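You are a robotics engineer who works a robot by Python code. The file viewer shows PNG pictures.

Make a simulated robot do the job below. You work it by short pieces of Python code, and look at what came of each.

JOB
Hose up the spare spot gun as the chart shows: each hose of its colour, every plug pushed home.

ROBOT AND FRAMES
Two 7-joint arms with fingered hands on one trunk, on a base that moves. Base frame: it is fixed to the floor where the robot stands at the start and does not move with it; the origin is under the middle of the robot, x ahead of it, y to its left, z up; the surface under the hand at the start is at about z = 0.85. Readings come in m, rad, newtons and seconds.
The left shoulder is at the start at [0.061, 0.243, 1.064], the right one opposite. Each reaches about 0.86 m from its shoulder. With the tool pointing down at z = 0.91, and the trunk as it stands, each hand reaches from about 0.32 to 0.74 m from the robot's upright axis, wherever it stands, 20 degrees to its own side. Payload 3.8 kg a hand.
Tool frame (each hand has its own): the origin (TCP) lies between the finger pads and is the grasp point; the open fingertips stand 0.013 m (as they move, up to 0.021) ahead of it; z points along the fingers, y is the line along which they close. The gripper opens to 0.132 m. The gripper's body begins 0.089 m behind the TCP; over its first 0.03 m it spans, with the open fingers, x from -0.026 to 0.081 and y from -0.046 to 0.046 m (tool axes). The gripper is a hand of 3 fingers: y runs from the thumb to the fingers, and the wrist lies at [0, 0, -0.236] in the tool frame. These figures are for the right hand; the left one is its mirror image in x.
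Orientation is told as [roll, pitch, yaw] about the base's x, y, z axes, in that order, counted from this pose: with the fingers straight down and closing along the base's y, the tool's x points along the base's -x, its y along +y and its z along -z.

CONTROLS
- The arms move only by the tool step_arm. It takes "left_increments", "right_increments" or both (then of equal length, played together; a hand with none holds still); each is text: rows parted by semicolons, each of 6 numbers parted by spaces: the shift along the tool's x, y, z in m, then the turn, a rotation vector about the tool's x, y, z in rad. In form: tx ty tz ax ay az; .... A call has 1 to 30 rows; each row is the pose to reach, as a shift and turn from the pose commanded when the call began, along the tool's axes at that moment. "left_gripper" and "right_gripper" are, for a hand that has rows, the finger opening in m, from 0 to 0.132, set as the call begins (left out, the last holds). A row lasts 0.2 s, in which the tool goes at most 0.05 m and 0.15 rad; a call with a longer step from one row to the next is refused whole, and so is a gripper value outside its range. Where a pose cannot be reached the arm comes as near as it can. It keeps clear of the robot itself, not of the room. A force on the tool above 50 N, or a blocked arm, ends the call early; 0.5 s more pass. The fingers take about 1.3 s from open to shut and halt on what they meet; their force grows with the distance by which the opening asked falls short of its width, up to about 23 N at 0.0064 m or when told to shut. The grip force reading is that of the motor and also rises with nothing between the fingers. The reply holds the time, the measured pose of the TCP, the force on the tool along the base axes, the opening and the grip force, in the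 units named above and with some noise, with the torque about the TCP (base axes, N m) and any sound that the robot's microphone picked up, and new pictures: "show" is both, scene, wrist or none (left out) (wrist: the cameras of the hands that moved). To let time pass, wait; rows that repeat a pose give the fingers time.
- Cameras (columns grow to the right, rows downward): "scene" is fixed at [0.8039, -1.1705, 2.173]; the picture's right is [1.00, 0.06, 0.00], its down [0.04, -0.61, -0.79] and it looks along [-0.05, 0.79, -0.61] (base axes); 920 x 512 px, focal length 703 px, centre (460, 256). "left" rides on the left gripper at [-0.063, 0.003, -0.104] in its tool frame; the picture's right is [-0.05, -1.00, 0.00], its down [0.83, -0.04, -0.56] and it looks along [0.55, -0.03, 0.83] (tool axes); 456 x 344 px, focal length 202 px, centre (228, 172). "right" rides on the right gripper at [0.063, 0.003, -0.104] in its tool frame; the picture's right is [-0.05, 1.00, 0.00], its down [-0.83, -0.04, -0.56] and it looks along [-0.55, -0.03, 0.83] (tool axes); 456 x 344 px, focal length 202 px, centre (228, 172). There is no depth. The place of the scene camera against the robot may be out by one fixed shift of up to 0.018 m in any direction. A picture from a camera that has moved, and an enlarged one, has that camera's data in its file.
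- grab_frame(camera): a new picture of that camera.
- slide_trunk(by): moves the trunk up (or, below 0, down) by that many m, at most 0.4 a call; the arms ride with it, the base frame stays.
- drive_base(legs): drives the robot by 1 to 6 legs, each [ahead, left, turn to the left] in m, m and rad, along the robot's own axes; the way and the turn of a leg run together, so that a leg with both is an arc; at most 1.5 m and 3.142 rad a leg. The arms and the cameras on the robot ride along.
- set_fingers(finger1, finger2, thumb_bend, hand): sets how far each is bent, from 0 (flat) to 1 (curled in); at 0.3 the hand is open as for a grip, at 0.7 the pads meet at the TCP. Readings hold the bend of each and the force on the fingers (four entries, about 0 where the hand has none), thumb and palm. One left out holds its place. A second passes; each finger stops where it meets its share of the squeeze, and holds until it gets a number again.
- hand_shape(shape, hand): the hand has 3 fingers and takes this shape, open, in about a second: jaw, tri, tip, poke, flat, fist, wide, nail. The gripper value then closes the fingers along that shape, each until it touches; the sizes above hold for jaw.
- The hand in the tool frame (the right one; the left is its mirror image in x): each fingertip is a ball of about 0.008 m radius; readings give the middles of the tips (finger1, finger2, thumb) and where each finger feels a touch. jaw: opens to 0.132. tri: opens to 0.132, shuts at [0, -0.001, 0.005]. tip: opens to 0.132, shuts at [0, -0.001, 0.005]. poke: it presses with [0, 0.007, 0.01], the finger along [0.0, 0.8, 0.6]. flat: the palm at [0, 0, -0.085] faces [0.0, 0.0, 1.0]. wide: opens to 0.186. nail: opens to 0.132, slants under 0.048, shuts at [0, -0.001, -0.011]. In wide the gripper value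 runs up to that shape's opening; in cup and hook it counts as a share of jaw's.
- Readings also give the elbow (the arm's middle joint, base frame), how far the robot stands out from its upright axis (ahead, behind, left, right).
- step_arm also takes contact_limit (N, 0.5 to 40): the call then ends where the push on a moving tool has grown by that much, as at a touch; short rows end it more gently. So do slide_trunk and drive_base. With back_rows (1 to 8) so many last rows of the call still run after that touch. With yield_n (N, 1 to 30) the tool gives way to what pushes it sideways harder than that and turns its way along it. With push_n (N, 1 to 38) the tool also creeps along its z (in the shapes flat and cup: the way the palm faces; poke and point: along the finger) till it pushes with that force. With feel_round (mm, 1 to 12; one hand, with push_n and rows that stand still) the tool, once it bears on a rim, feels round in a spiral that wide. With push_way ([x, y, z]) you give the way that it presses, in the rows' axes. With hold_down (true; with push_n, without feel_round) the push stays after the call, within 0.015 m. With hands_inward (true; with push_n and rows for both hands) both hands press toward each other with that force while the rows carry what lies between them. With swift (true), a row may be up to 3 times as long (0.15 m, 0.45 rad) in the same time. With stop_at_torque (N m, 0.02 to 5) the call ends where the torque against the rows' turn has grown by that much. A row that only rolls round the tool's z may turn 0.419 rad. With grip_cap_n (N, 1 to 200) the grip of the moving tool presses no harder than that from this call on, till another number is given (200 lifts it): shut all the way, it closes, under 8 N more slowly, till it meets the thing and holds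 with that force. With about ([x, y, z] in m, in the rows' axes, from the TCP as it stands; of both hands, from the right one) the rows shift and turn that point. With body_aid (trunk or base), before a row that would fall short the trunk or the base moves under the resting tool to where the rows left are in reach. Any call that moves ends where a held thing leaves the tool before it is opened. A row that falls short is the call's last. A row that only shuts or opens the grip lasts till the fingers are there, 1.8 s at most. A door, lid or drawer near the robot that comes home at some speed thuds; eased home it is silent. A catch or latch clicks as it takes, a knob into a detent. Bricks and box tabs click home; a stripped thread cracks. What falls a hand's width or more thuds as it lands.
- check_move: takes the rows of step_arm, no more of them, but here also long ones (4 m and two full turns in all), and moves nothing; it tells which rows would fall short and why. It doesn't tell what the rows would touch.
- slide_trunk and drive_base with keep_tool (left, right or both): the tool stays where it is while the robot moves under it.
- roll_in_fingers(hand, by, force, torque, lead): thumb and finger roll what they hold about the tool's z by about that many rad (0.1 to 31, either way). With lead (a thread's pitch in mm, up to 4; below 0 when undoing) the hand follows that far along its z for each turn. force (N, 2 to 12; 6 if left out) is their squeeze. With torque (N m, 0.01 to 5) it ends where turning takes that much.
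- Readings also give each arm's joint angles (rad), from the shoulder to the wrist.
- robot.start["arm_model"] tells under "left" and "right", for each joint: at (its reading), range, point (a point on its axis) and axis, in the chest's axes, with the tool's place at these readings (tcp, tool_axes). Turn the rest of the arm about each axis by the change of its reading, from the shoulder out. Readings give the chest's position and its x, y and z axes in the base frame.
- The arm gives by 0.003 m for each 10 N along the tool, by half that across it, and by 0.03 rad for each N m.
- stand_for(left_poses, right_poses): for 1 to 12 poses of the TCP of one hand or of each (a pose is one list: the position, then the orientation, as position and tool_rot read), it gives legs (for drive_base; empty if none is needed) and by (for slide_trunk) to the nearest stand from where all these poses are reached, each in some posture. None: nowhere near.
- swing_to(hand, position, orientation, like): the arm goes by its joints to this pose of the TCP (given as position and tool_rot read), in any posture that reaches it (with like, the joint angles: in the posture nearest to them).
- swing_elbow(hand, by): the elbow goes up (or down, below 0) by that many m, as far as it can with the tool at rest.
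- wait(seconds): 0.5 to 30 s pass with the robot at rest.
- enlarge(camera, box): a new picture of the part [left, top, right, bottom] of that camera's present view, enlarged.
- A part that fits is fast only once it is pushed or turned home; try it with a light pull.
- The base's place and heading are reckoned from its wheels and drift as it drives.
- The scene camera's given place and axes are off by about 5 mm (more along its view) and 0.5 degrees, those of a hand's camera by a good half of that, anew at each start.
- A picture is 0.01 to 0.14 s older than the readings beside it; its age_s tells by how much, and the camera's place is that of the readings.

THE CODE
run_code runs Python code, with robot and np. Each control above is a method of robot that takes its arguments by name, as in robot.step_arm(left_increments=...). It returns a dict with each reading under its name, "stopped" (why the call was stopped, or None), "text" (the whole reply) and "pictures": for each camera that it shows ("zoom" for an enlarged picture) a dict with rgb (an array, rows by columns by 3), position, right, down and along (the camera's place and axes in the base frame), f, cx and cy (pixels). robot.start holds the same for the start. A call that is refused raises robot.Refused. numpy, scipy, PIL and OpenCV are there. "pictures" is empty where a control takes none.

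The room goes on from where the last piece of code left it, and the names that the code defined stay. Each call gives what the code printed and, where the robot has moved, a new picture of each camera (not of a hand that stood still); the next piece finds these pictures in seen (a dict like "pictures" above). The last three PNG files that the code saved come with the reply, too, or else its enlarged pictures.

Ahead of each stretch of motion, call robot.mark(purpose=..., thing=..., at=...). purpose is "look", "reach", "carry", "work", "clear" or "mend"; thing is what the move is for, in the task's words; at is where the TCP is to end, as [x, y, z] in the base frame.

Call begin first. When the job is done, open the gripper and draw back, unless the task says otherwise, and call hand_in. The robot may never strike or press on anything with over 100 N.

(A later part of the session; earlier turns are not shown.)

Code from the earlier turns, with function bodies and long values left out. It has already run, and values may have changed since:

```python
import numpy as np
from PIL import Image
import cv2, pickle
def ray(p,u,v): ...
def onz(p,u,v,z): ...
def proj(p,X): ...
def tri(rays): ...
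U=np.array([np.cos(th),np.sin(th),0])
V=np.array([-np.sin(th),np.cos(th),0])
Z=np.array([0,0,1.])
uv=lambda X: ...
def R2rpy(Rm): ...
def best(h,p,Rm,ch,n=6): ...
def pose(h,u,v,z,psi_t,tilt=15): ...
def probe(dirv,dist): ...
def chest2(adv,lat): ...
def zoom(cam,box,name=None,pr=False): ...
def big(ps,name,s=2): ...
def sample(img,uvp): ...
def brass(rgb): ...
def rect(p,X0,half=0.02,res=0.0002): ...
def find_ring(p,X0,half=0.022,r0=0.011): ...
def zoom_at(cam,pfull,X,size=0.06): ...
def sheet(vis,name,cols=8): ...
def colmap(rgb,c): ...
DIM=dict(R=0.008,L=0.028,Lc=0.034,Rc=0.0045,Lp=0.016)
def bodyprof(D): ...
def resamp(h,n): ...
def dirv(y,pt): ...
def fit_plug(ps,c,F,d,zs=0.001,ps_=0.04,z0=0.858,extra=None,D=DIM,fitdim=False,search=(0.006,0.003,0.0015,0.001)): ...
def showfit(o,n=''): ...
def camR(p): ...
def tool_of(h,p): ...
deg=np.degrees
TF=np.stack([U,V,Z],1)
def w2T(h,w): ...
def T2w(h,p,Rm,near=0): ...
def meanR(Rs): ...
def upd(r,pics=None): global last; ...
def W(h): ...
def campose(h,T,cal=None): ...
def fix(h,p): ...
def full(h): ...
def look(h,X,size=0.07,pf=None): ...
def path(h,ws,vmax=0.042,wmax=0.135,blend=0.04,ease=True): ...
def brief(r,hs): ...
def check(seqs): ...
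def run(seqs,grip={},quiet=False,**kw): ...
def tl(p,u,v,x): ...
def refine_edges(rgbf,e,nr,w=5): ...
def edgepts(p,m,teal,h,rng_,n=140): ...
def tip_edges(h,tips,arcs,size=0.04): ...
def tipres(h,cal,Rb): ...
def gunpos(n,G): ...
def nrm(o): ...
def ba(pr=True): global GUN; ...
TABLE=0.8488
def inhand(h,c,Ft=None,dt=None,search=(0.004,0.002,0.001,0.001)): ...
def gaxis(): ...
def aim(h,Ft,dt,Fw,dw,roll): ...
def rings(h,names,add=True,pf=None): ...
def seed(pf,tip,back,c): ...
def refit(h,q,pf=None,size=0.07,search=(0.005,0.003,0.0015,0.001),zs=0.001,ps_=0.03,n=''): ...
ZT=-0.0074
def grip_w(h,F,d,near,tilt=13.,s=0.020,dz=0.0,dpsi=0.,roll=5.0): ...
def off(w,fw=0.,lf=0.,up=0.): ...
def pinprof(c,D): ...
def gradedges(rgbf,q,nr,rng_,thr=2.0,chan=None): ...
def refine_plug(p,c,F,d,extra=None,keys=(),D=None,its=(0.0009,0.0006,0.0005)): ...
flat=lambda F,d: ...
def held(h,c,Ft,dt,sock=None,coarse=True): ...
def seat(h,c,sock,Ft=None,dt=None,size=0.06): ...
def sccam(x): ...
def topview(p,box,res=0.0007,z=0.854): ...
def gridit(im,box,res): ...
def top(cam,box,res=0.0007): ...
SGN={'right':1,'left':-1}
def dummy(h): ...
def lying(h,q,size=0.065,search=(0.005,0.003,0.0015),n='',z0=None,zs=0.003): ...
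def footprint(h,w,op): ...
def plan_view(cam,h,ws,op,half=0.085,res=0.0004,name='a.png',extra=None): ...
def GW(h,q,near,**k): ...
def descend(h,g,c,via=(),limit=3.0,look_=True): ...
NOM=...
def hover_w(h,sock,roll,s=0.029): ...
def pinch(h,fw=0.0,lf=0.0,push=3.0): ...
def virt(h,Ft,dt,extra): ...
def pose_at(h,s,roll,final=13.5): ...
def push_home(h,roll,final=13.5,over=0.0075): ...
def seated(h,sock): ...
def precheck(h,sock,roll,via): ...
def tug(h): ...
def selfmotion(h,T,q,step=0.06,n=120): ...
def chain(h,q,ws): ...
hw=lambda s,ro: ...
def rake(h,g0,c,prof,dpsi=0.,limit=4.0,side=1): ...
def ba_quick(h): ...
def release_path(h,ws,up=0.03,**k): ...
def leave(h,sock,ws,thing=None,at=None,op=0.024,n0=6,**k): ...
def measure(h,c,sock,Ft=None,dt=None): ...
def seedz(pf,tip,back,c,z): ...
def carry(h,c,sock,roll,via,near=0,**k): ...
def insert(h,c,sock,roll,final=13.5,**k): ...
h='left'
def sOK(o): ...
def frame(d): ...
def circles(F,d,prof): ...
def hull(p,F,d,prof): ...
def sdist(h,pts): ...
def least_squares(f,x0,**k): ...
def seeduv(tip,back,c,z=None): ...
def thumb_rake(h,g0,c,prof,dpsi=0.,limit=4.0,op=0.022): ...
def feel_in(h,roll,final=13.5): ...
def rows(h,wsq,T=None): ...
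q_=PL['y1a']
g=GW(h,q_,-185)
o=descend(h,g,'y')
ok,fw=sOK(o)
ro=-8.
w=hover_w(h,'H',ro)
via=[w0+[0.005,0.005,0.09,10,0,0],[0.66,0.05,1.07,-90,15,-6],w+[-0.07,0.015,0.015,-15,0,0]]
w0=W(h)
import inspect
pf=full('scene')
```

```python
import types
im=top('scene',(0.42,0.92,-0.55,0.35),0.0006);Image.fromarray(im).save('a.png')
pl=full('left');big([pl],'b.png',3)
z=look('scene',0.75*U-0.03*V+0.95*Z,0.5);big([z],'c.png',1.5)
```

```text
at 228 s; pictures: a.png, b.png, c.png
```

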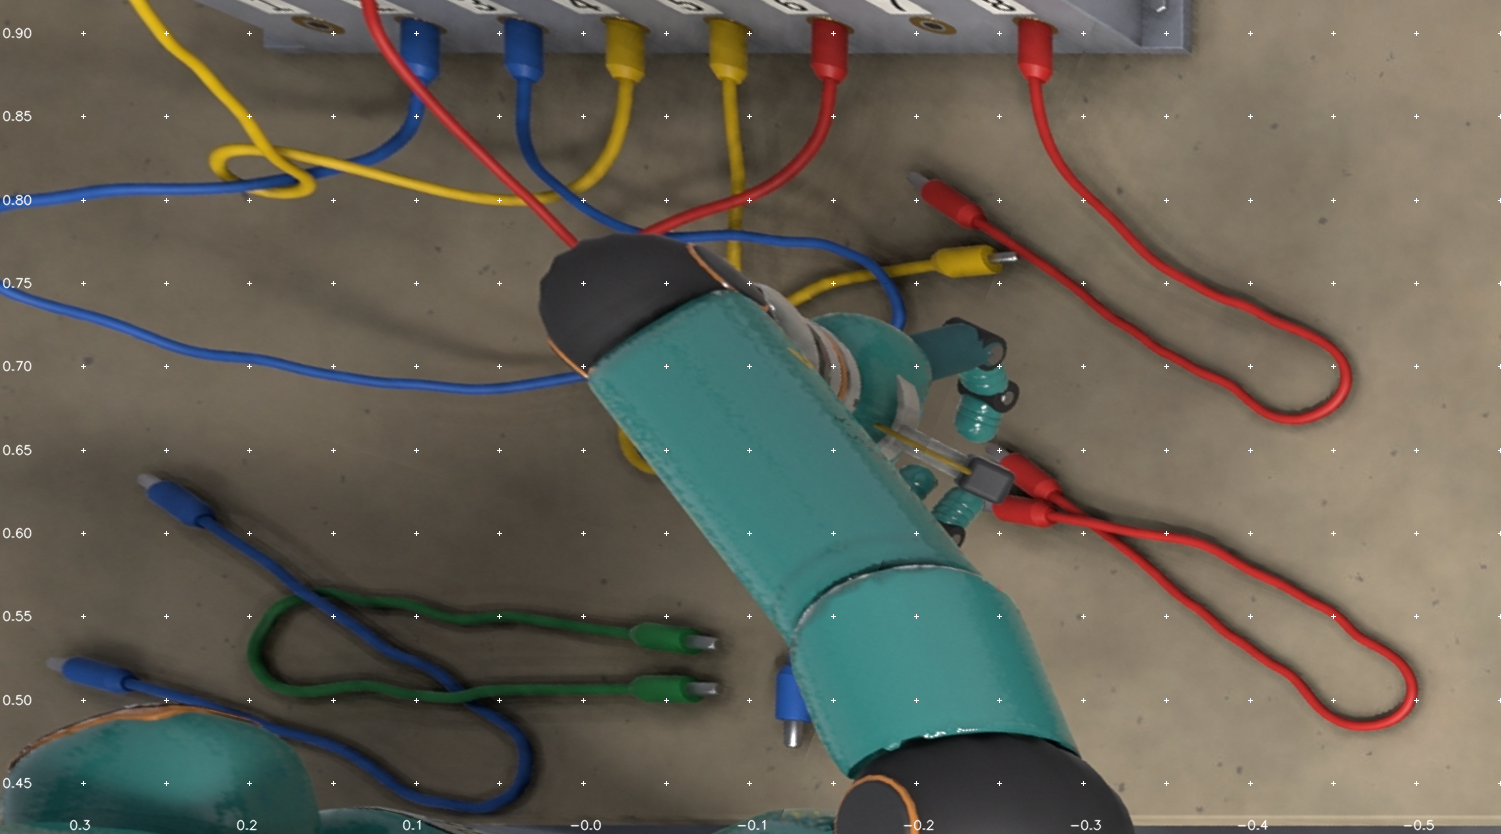

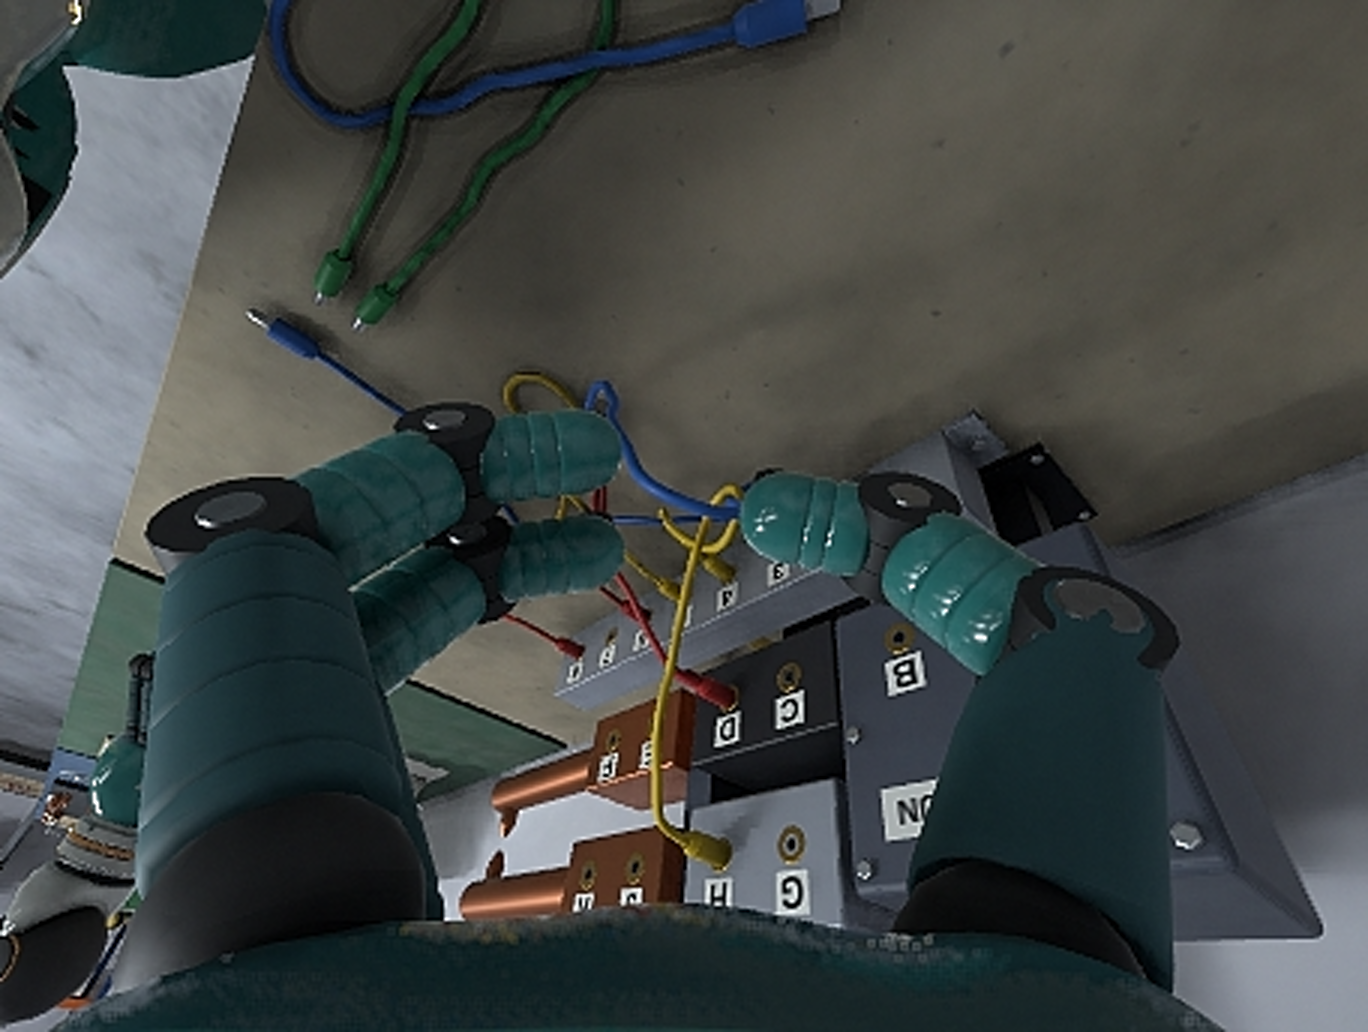

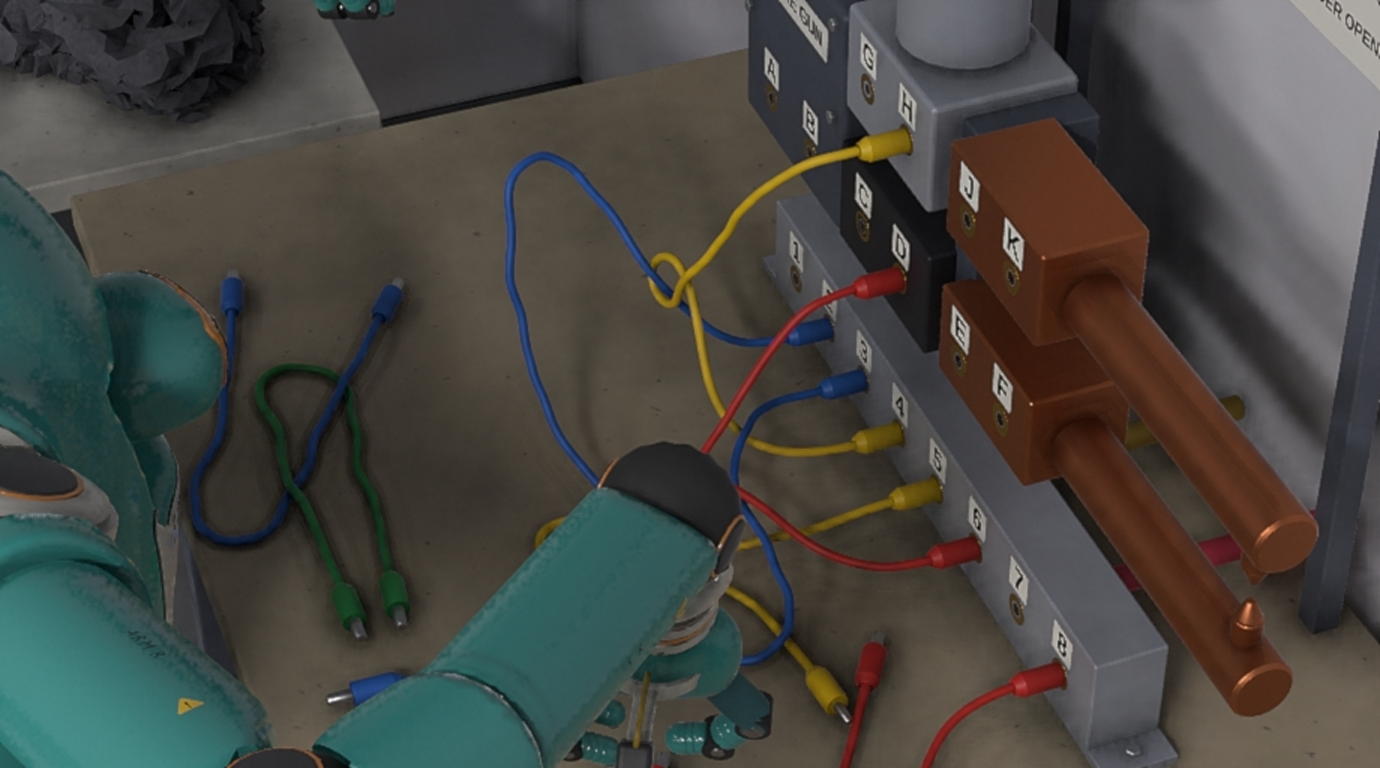

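```python
X=0.70*U-0.02*V+0.86*Z
zr=look('right',X,0.22);zl=look('left',X,0.2);big([zr],'a.png',2.5);big([zl],'b.png',2.5)
print(zr['rgb'].shape,zl['rgb'].shape)
big([full('right')],'c.png',3)
```

```text
(344, 456, 3) (344, 456, 3)
at 228 s; pictures: a.png, b.png, c.png
```

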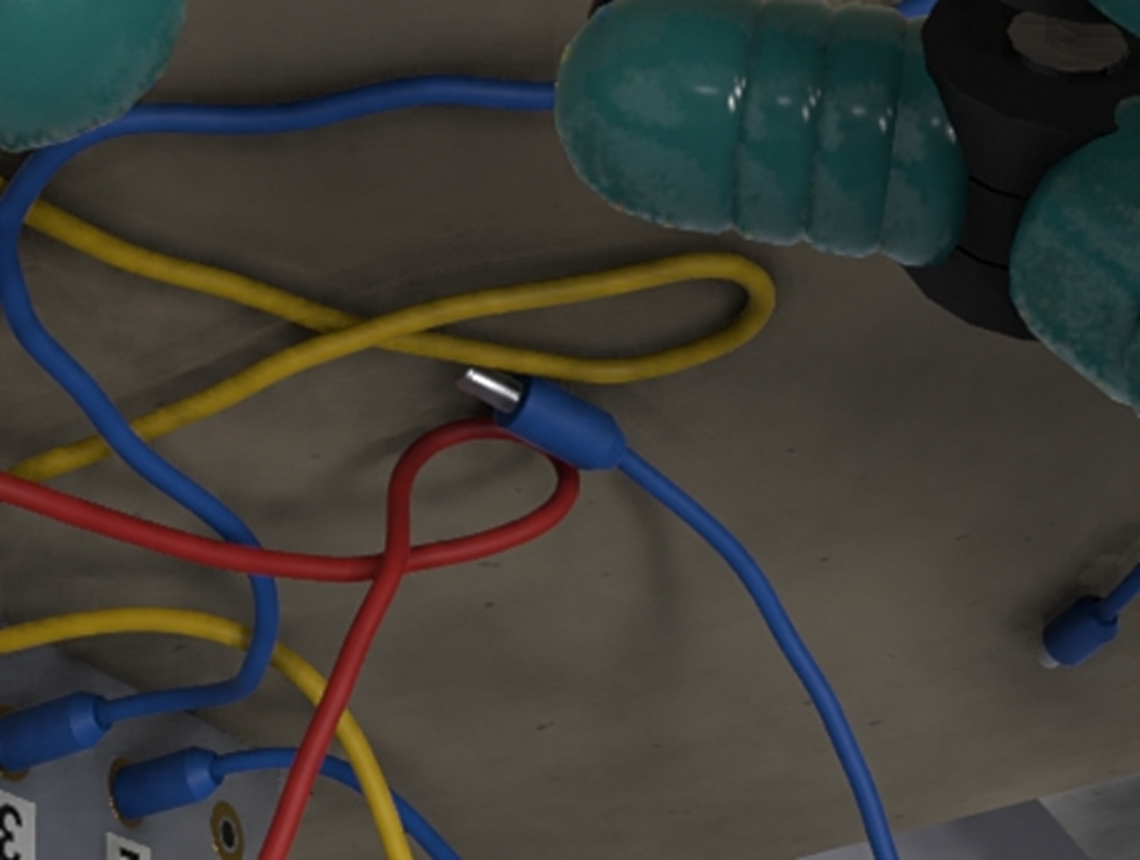

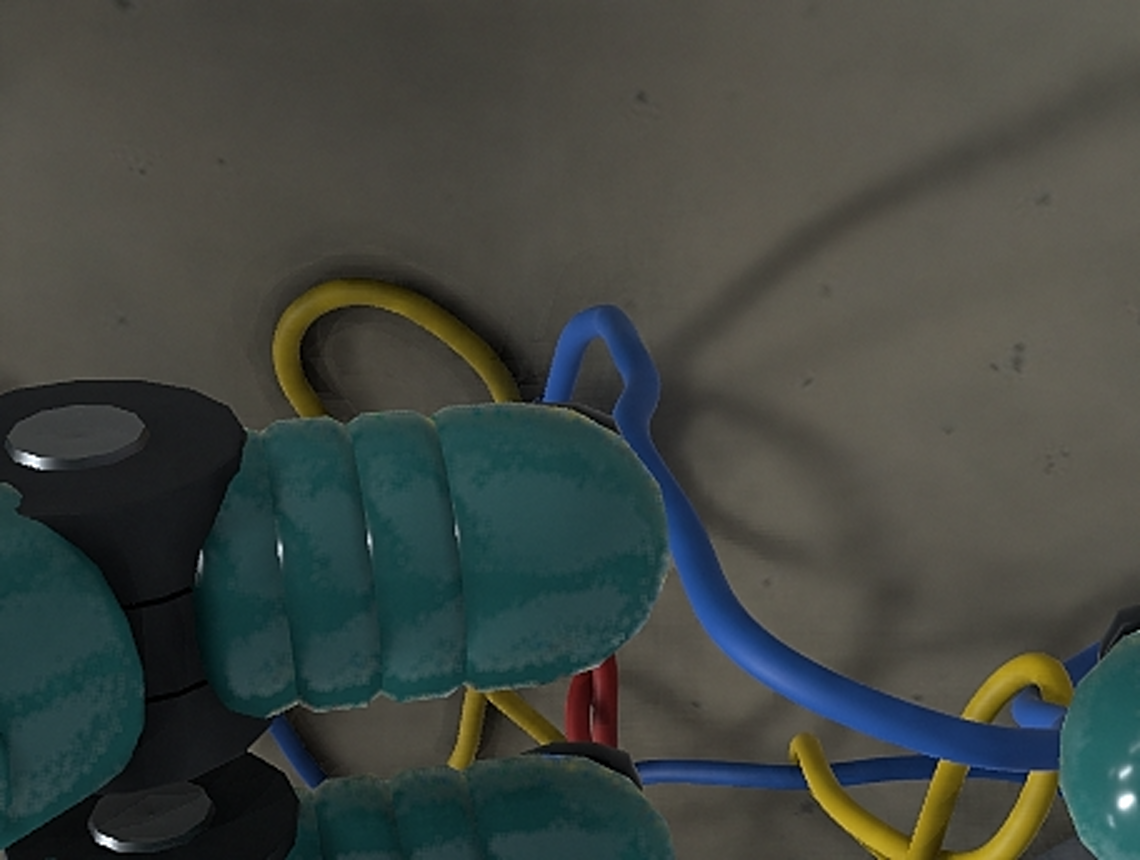

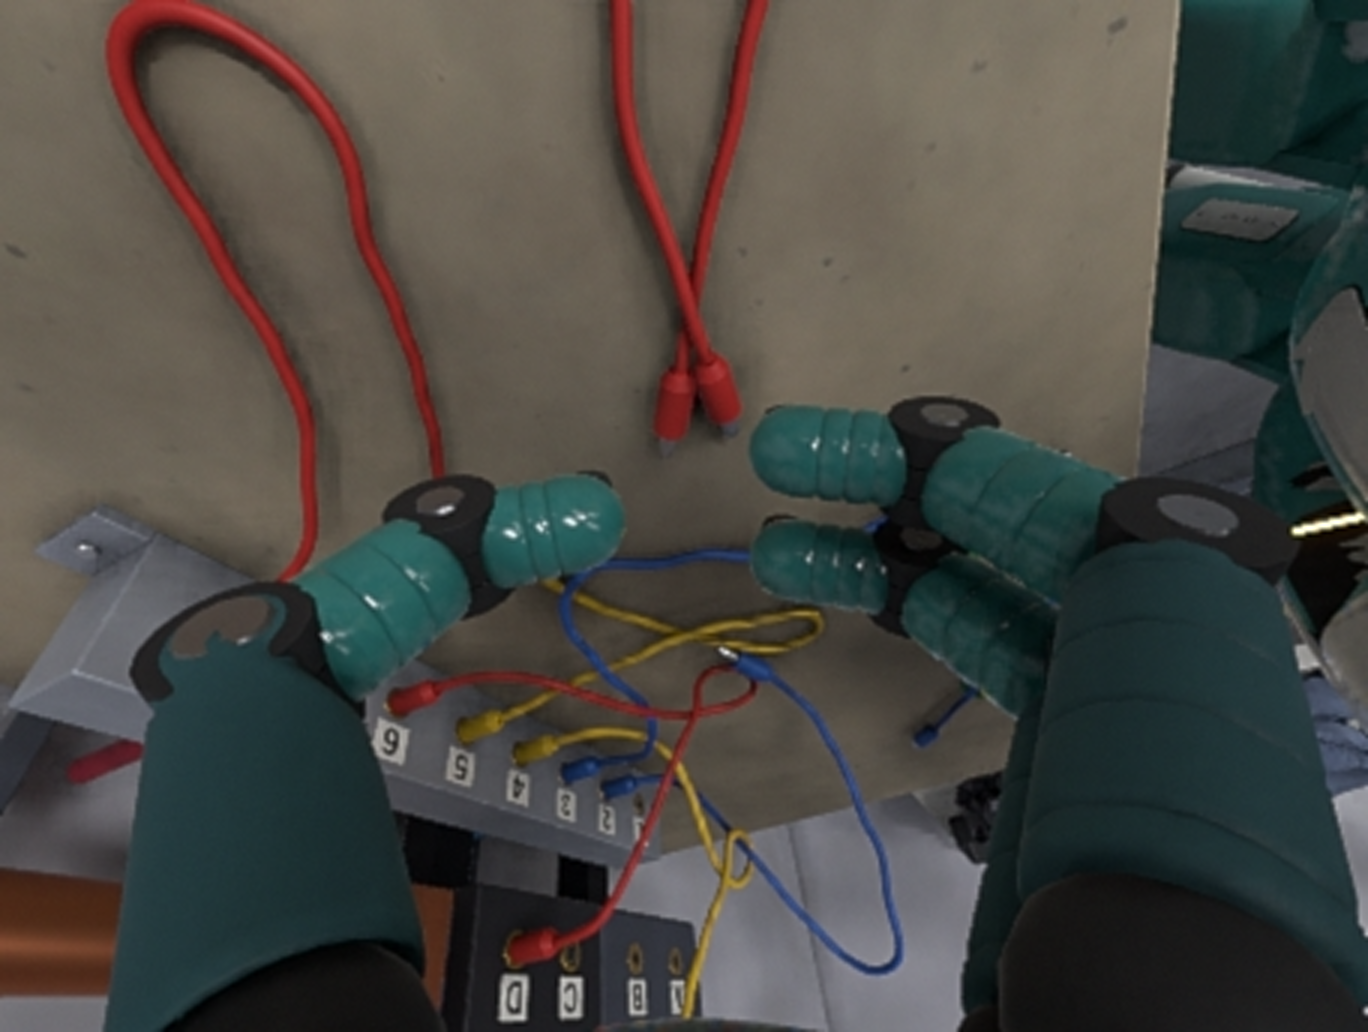

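```python
for z in (0.857,0.865,0.875,0.885,0.9):
    T=onz(zr,468/2.5,380/2.5,z);B=onz(zr,622/2.5,455/2.5,z);print(z,uv(T),uv(B),np.linalg.norm(T-B), uv(onz(zl,556/2.5,398/2.5,z)))
zr2=look('right',X,0.1);big([zr2],'a.png',2.5)
```

```text
0.857 [ 0.7118 -0.0554  0.857 ] [0.696  0.0083 0.857 ] 0.0656237710176949 [ 0.6931 -0.0171  0.857 ]
0.865 [ 0.7065 -0.0693  0.865 ] [ 0.6913 -0.008   0.865 ] 0.06317606880189348 [ 0.6905 -0.0107  0.865 ]
0.875 [ 0.6998 -0.0867  0.875 ] [ 0.6854 -0.0284  0.875 ] 0.060116441032141546 [ 0.6873 -0.0027  0.875 ]
0.885 [ 0.6932 -0.1042  0.885 ] [ 0.6795 -0.0488  0.885 ] 0.05705681326238983 [0.684  0.0053 0.885 ]
0.9 [ 0.6832 -0.1303  0.9   ] [ 0.6706 -0.0793  0.9   ] 0.05246737160776216 [0.6792 0.0173 0.9   ]
at 228 s; pictures: a.png
```

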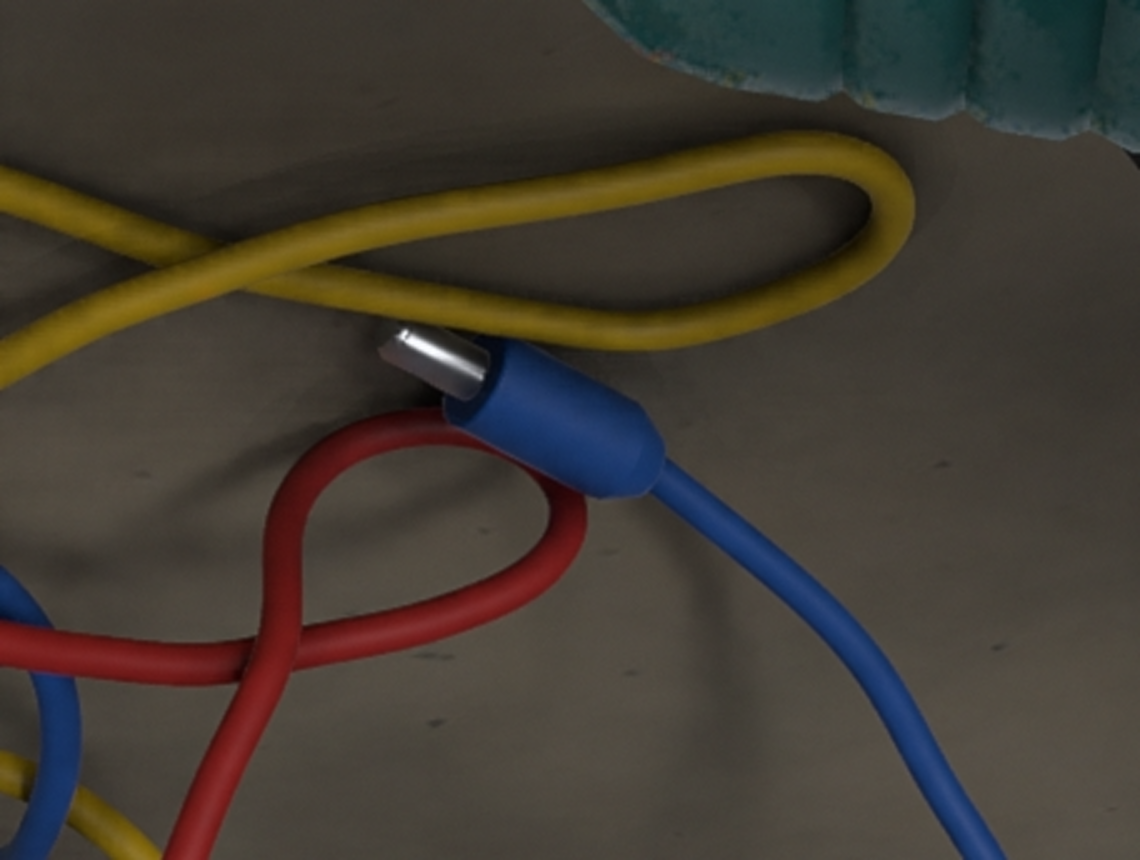

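```python
T=onz(zr2,392/2.5,345/2.5,0.853);B=onz(zr2,660/2.5,474/2.5,0.867);d=(T-B)/np.linalg.norm(T-B);print(uv(T),uv(B),np.linalg.norm(T-B))
F=T-0.016*d
o=fit_plug([zr2],'b',F,d,z0=None,search=(0.003,0.0015,0.001),extra=lambda F_,d_:np.array([(F_[2]-0.858)/0.004]))
o=refine_plug(zr2,'b',o['F'],o['d'],lambda F_,d_:np.array([(F_[2]+0.008*d_[2]*0-0.857)/0.003]));showfit(o,'b2a');print(uv(o['F']),deg(np.arcsin(o['d'][2])),deg(np.arctan2(o['d']@V,o['d']@U)))
big(o['vis'],'a.png',2.5);b2a=dict(F=o['F'],d=o['d'],c='b')
# hoses in 3D from two views
pr=full('right');ps=look('scene',0.75*U-0.03*V+0.95*Z,0.5)
def poly(pts,s): 
    pts=np.array(pts,float)/s;L=np.r_[0,np.cumsum(np.linalg.norm(np.diff(pts,axis=0),axis=1))];t=np.linspace(0,L[-1],400)
    return np.stack([np.interp(t,L,pts[:,k]) for k in (0,1)],1)
def match(pa,A,sa,pb,B,sb):
    Bp=poly(B,sb);out=[]
    for a in np.array(A,float)/sa:
        ra=ray(pa,*a);c=[(tri([ra,ray(pb,*b)])) for b in Bp];e=np.array([x[1][0] for x in c]);i=[k for k in range(1,len(e)-1) if e[k]<=e[k-1] and e[k]<=e[k+1] and e[k]<0.003] or [int(e.argmin())]
        print(a*sa,[(np.round(uv(c[k][0]),3).tolist(),round(e[k]*1000,1)) for k in i])
blueS=[(597,483),(560,435),(530,350),(511,270),(510,190),(525,160),(550,155),(590,190),(630,240),(665,282),(710,330),(745,343),(790,335)]
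blueR=[(775,673),(815,705),(850,780),(880,860),(898,930),(890,965),(870,970),(830,945),(790,895),(745,845),(700,795),(665,780),(635,780)]
match(pr,blueR,3,ps,blueS,1.5)
redS=[(705,450),(740,395),(790,330),(825,300),(857,290)]
redR=[(697,715),(670,780),(635,865),(600,925),(560,942)]
match(pr,redR,3,ps,redS,1.5)
```

```text
[ 0.7152 -0.0494  0.853 ] [ 0.6901 -0.0113  0.867 ] 0.04773956879466548
b2a F uvz [ 0.7081 -0.0321  0.854 ] yaw_t -64.2 pitch -13.1 (117, 67, 6, 'sd z 1.6 pitch 0.9')
[ 0.7081 -0.0321  0.854 ] -13.071801291554266 -64.17326168816068
[775. 673.] [([0.694, 0.012, 0.853], np.float64(0.0)), ([0.996, 1.081, 0.323], np.float64(0.4))]
[815. 705.] [([0.714, 0.211, 0.804], np.float64(0.3))]
[850. 780.] [([0.67, 0.065, 0.929], np.float64(0.9))]
[880. 860.] [([0.642, -0.05, 1.005], np.float64(0.0)), ([0.669, 0.093, 0.981], np.float64(0.0))]
[898. 930.] [([0.622, -0.155, 1.047], np.float64(0.1)), ([0.67, 0.09, 1.024], np.float64(0.1))]
[890. 965.] [([0.621, -0.189, 1.058], np.float64(0.0)), ([0.688, 0.118, 1.041], np.float64(0.1))]
[870. 970.] [([0.623, -0.21, 1.06], np.float64(0.1)), ([0.704, 0.124, 1.041], np.float64(0.0))]
[830. 945.] [([0.726, 0.11, 1.024], np.float64(0.0))]
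[790. 895.] [([0.748, 0.105, 0.988], np.float64(0.1))]
[745. 845.] [([0.771, 0.084, 0.951], np.float64(0.2))]
[700. 795.] [([0.8, 0.071, 0.908], np.float64(0.1))]
[665. 780.] [([0.827, 0.062, 0.891], np.float64(0.1))]
[635. 780.] [([0.863, 0.071, 0.88], np.float64(0.0))]
[697. 715.] [([0.761, -0.013, 0.876], np.float64(5.2))]
[670. 780.] [([0.758, -0.063, 0.938], np.float64(0.0))]
[635. 865.] [([0.785, -0.067, 0.983], np.float64(0.0))]
[600. 925.] [([0.814, -0.062, 1.009], np.float64(0.0))]
[560. 942.] [([0.853, -0.05, 1.011], np.float64(0.0))]
at 228 s; pictures: a.png
```

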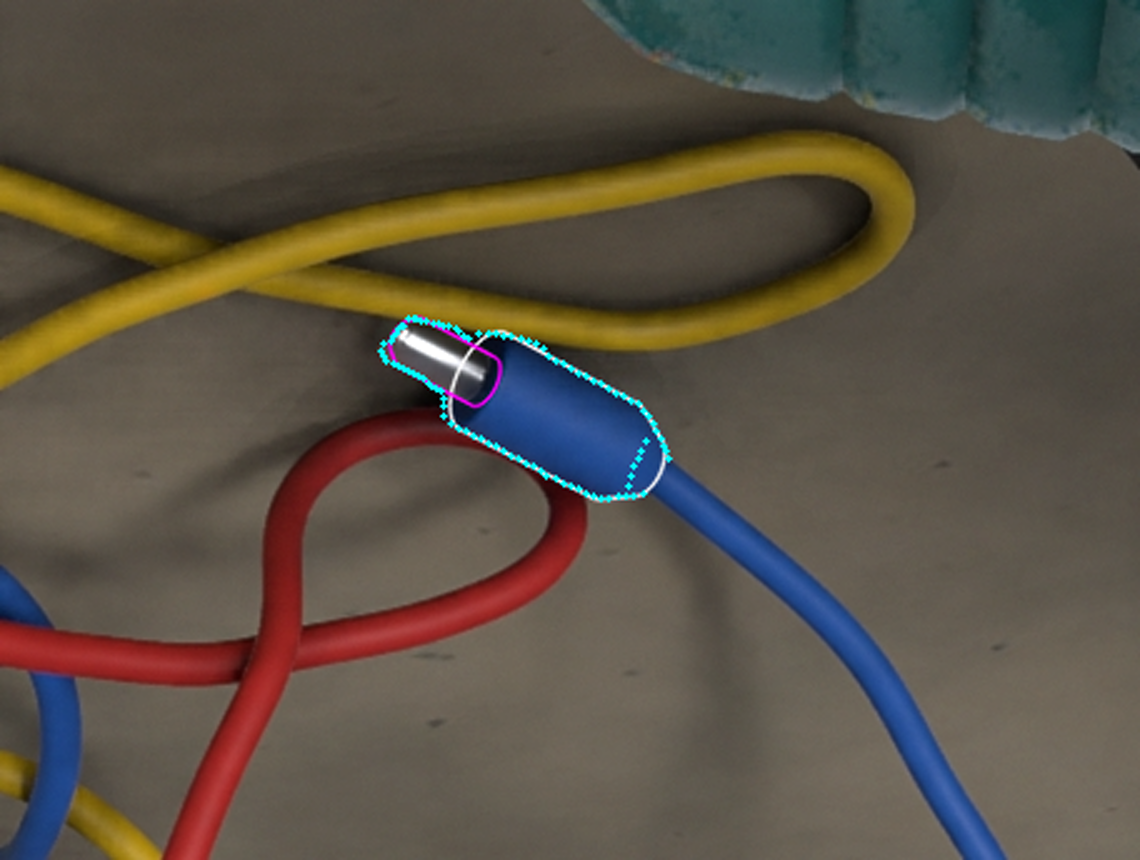

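```python
print(ZT,NOM,DIM)
ra=ray(zl,585/2.5,675/2.5);rb=ray(zl,600/2.5,740/2.5)
pl_=full('left');zl2=look('left',0.77*U-0.05*V+0.93*Z,0.3);big([zl2],'b.png',2.5)
yel=[(0,185),(160,255),(300,285),(450,315),(600,330),(700,327),(800,297),(870,250),(893,200),(860,160),(790,152),(600,190),(400,220),(230,270)]
Y=np.array([uv(onz(zr2,a/2.5,b/2.5,0.8522)) for a,b in yel]);print(np.round(Y[:,:2],3).tolist())
# red loop: plane through the left camera, the crossing and the foot
foot=onz(zr2,410/2.5,425/2.5,0.8522);cross=TF@np.array([0.758,-0.063,0.938]);print('foot',uv(foot),proj(zl,foot[None])*2.5,proj(zl,cross[None])*2.5)
n=np.cross(foot-zl['position'],cross-zl['position']);n/=np.linalg.norm(n);print('n',TF.T@n)
redp=[(283,660),(283,590),(285,520),(305,470),(340,440),(410,425),(470,432),(520,460),(570,510),(540,570),(430,620),(283,660),(130,665),(0,645)]
RL=[]
for a,b in redp:
    o_,d_=ray(zr2,a/2.5,b/2.5);RL.append(uv(o_+d_*((foot-o_)@n)/(d_@n)))
RL=np.array(RL);print(np.round(RL,3).tolist())
def sketch(h,ws,op,lines,plugs,c,half=0.085,res=0.00025):
    box=(c[0]-half,c[0]+half,c[1]-half,c[1]+half);N=int(2*half/res);im=gridit(np.full((N,N,3),70,np.uint8),box,res);P=lambda a:(int((box[3]-a[1])/res),int((box[1]-a[0])/res))
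    for L,col in lines:
        cv2.polylines(im,[np.array([P(a) for a in L],np.int32)],False,col,int(0.006/res),cv2.LINE_AA)
        for a in L:
            if a[2]>0.856:cv2.putText(im,'%d'%((a[2]-TABLE)*1000),P(a),0,0.45,(255,255,255),1,cv2.LINE_AA)
    for q,col in plugs:
        F=uv(q['F']);d=TF.T@q['d'];nn=np.array([-d[1],d[0],0]);nn/=np.linalg.norm(nn)
        pr_=[(0.016,0.004),(0,0.004),(0,0.008),(-0.026,0.008),(-0.032,0.004)];pts=[F+s*d+r*nn for s,r in pr_]+[F+s*d-r*nn for s,r in pr_[::-1]];cv2.fillPoly(im,[np.array([P(a) for a in pts],np.int32)],col)
    for w,col in zip(ws,[(255,160,0),(255,255,255)][-len(ws):]):
        for X_,r_ in footprint(h,w,op):cv2.circle(im,P(uv(X_)),int(r_/res),col,1,cv2.LINE_AA)
    return im
BL=np.array([uv(b2a['F']-0.032*b2a['d']),[0.68,0.025,0.88],[0.67,0.065,0.929],[0.669,0.093,0.981]])
ims=[sketch(h,[GW(h,b2a,-64,tilt=5.)],0.022,[(Y,(200,180,0)),(RL,(200,0,0)),(BL,(40,80,255))],[(b2a,(40,80,255))],(0.70,-0.02)) for h in('left','right')]
Image.fromarray(np.concatenate(ims,1)).save('a.png')
```

```text
-0.0074 {'right': (array([-0.021 , -0.003 , -0.0005]), array([-0.9802, -0.055 ,  0.19  ])), 'left': (array([ 0.0193, -0.0017, -0.0007]), array([ 0.9559, -0.045 ,  0.2903]))} {'R': 0.008, 'L': 0.026, 'Lc': 0.032, 'Rc': 0.005, 'Lp': 0.016, 'Lt': 0.014, 'kt': 0.62}
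[[0.739, -0.122], [0.731, -0.092], [0.719, -0.072], [0.705, -0.051], [0.689, -0.032], [0.676, -0.023], [0.66, -0.022], [0.647, -0.028], [0.639, -0.04], [0.64, -0.053], [0.647, -0.062], [0.673, -0.069], [0.699, -0.08], [0.725, -0.083]]
foot [ 0.7244 -0.0233  0.8522] [[648.7624 475.6823]] [[592.7752 886.5671]]
n [-0.8436 -0.5302  0.0851]
[[0.741, -0.044, 0.892], [0.74, -0.044, 0.882], [0.739, -0.043, 0.871], [0.736, -0.04, 0.863], [0.732, -0.034, 0.857], [0.724, -0.023, 0.852], [0.718, -0.014, 0.852], [0.714, -0.006, 0.855], [0.71, 0.002, 0.862], [0.714, -0.004, 0.872], [0.727, -0.022, 0.883], [0.741, -0.044, 0.892], [0.755, -0.065, 0.896], [0.766, -0.083, 0.896]]
at 228 s; pictures: b.png, a.png
```

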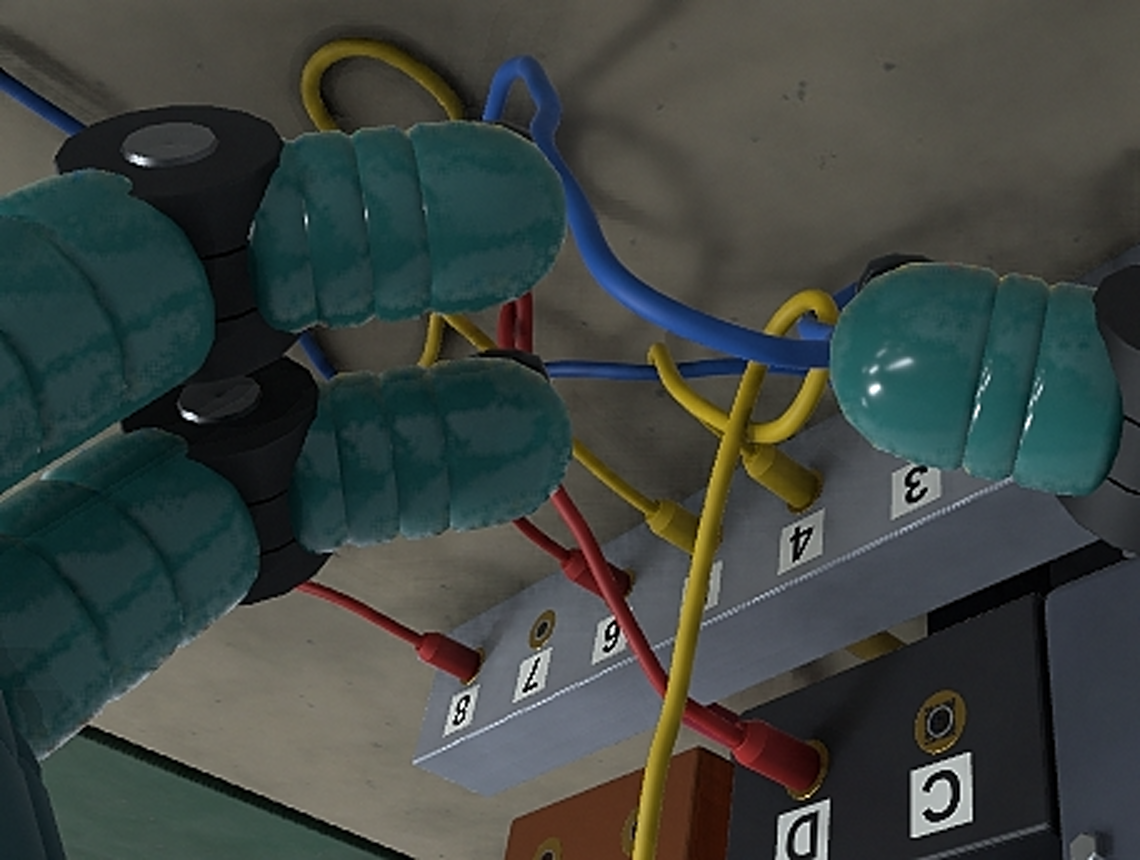

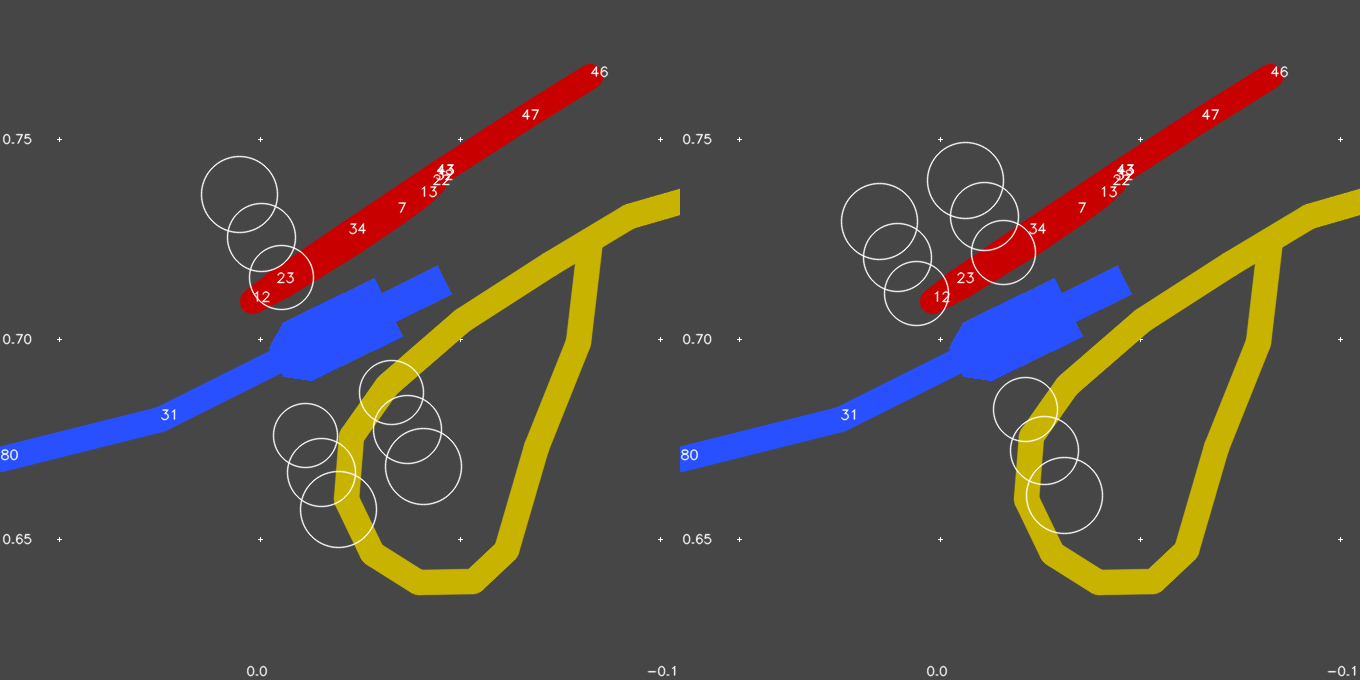

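```python
def pitched(h,q,size=0.065,n='',pitch=-14.,zs=0.0012,sp=3.):
    zp=look(h,q['F']-0.008*q['d'],size,dummy(h));ex=lambda F,d:np.array([(F[2]-0.8566)/zs,(deg(np.arcsin(d[2]))-pitch)/sp])
    o=fit_plug([zp],q['c'],q['F'],q['d'],z0=None,search=(0.005,0.003,0.0015),extra=ex)
    o=refine_plug(zp,q['c'],o['F'],o['d'],ex);showfit(o,n);q.update(F=o['F'],d=o['d']);return o
o=pitched('right',b2a,0.1,'b2a',zs=0.0003)
h='left';g=GW(h,b2a,-64,tilt=2.,dz=0.0047);print(g)
hv=off(g,-0.004,0,0.048)
q=path(h,[[0.625,0.09,1.115,-56,10,-5],[0.675,-0.012,1.02,-63,4,-5],hv])
t=check({h:q})['text'];print(t[:200]);print(precheck(h,'E',-8,[[0.625,0.09,1.115,-56,10,-5],hv,g,[0.69,-0.04,0.93,-55,8,-5],[0.73,-0.125,1.01,-15,14,-7]]))
if t.startswith('every'):
    robot.mark(purpose='reach',thing='free plug of the blue hose from socket 2',at=list(w2T(h,g)[0]))
    r=run({h:np.r_[q,q[-1:]]})
    o=pitched(h,b2a,0.075,'b2a');g=GW(h,b2a,-64,tilt=2.,dz=0.0047);print(g)
    plan_view(h,h,[g],0.022,extra=o['vis'][0])
```

```text
b2a F uvz [ 0.7068 -0.0387  0.8566] yaw_t -61.9 pitch -15.1 (114, 69, 6, 'sd z 0.3 pitch 0.7')
[  0.696   -0.0218   0.8542 -61.8803   2.      -5.    ]
every row is in reach
left fingertips at the last pose, as now bent (base frame): [[0.617, 0.273, 0.914], [0.636, 0.259, 0.915], [0.65, 0.297, 0.912]]
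every row is in reach
True
t=231.0 left w= [  0.6955  -0.0203   0.9028 -61.7467   1.818   -4.7351] F(uvz) [-0.5 -0.1 -0.6] width 0.0223 grip 0.0 fing [0.1, 0.0, 0.0, 0.0, 0.0, 0.0]
   >> None ["left joints allow a turn about the tool's z of: [4.712, -1.92]"]
b2a F uvz [ 0.7066 -0.0414  0.856 ] yaw_t -60.7 pitch -14.5 (101, 48, 7, 'sd z 0.5 pitch 0.4')
[  0.6953  -0.0247   0.8542 -60.6923   2.      -5.    ]
at 231 s; pictures: scene, left, a.png
```

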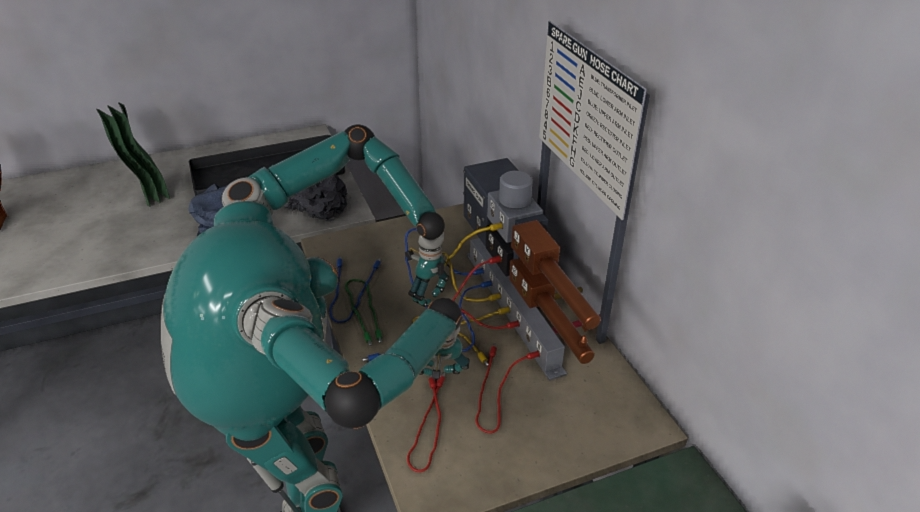

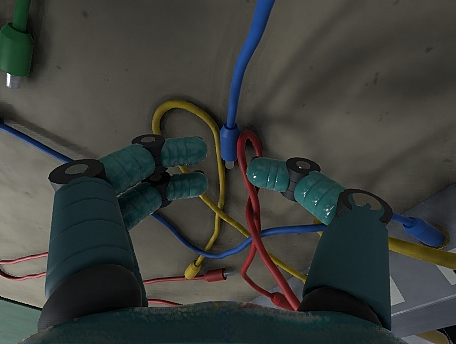

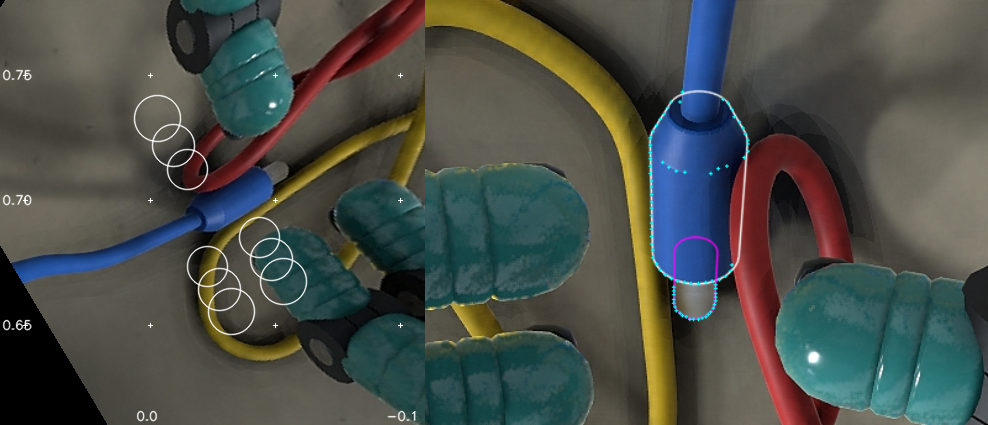

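```python
zl3=look('left',b2a['F']+0.02*Z+0.01*U,0.12);big([zl3],'a.png',2.5)
def rel(X,q):
    dh=np.r_[q['d'][:2],0];dh/=np.linalg.norm(dh);lf=np.cross(Z,dh);e=X-q['F'];return np.round([-(e@dh)*1000,e@lf*1000,(X[2]-TABLE)*1000],1)
# red mask centre line in the left view, matched along the epipolar lines of the right view's points
m=colmap(zl3['rgb'],'r')
for a,b in redp:
    o_,d_=ray(zr2,a/2.5,b/2.5);ts=np.linspace(0.25,0.5,1000);P_=o_+ts[:,None]*d_;ok=(P_[:,2]>TABLE)
    q_=proj(zl3,P_);ins=(q_[:,0]>0)&(q_[:,0]<456)&(q_[:,1]>0)&(q_[:,1]<344);v_=(sample(m,q_)>0.5)&ins&ok
    idx=np.flatnonzero(v_);segs=np.split(idx,np.flatnonzero(np.diff(idx)>1)+1) if len(idx) else []
    print((a,b),[(rel(P_[s[len(s)//2]],b2a).tolist(),len(s)) for s in segs])
```

```text
(283, 660) [([-24.7, 22.1, 47.0], 56)]
(283, 590) [([-23.6, 21.5, 36.7], 47)]
(285, 520) [([-21.6, 21.5, 25.6], 32)]
(305, 470) [([-20.0, 17.2, 19.4], 19)]
(340, 440) [([-15.1, 14.2, 15.1], 17)]
(410, 425) [([-3.7, 11.5, 11.9], 33), ([6.6, 23.9, 3.7], 27)]
(470, 432) [([6.3, 9.7, 12.0], 35), ([15.2, 20.1, 5.2], 25)]
(520, 460) [([14.9, 9.4, 15.1], 39), ([21.3, 16.6, 10.4], 25)]
(570, 510) [([24.3, 10.9, 20.9], 57)]
(540, 570) [([15.1, 9.8, 32.6], 31), ([23.8, 19.5, 26.8], 23)]
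(430, 620) [([-2.5, 15.4, 40.6], 15)]
(283, 660) [([-24.7, 22.1, 47.0], 56)]
(130, 665) [([-47.3, 26.8, 49.0], 43)]
(0, 645) [([-66.2, 29.7, 47.7], 46)]
at 231 s; pictures: a.png
```

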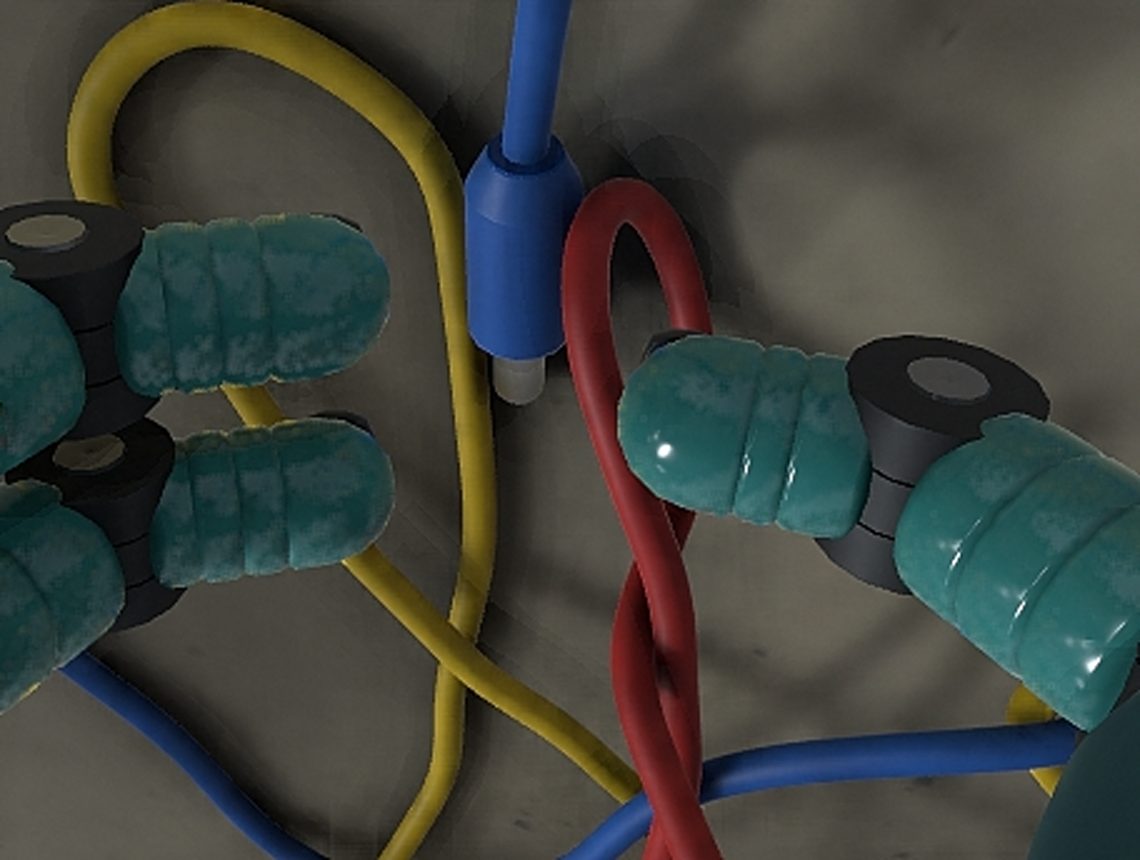

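```python
mm=lambda g,f,l,u:off(g,f/1000,l/1000,u/1000)
robot.mark(purpose='reach',thing='free plug of the blue hose from socket 2',at=list(w2T(h,g)[0]))
q1=[mm(g,*a) for a in[(-1,-8,46),(3,-24,42),(6,-39,35),(6,-46,26),(6,-46,18),(6,-40,14.5),(6,-32,14)]]
r=run({h:q1},quiet=True)
q2=[mm(g,*a) for a in[(6,-27,14),(5.5,-22,14),(5,-17.5,14),(4,-13,13.3),(3,-9,11.3),(2,-5.5,8.3),(1,-2.5,5),(0,0,2),(0,1,0.3),(0,0.5,0)]]
r=run({h:q2},contact_limit=4.0);print(np.round((W(h)-g)[:3]*1000,1))
o=held(h,'b',np.array([-0.019*SGN[h],0.0,-0.002]),np.array([-0.966*SGN[h],0,0.259]));print(sOK(o),'s=%.1f'%(1000*(o['Ft']-[0,0,-0.0125])@o['dt']));big(o['vis'],'a.png',2)
```

```text
t=234.8 left w= [  0.6921  -0.0305   0.8643 -60.7561   2.1773  -4.8864] F(uvz) [-1.3 -1.1  2.2] width 0.0224 grip 0.0 fing [0.0, 0.0, 0.0, 0.0, 2.0, 0.0]
   >> stopped in row 8 (left hand): the force on the tool changed by as much as was asked; the commanded pose now lies on the row's line, as far along as the tool got ['left_touch: [-, -, [0.0056, -0.03, -0.0064]]', "left joints allow a turn about the tool's z of: [4.712, -1.92]", "stopped in row 8 (left hand): the force on the tool changed by as much as was asked; the commanded pose now lies on the row's line, as far along as the tool got"]
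[-3.2 -5.8 10.1]
held F uvz [ 0.7085 -0.0648  0.8438] yaw_t -56.3 pitch 8.8 (0, 52, 0, 'sd z 4.4 pitch 22.7')
   in tool [0.037  0.0006 0.0221] tilt -7.0 yaw -3.7
(False, 0.003) s=32.4
at 235 s; pictures: scene, left, a.png
```

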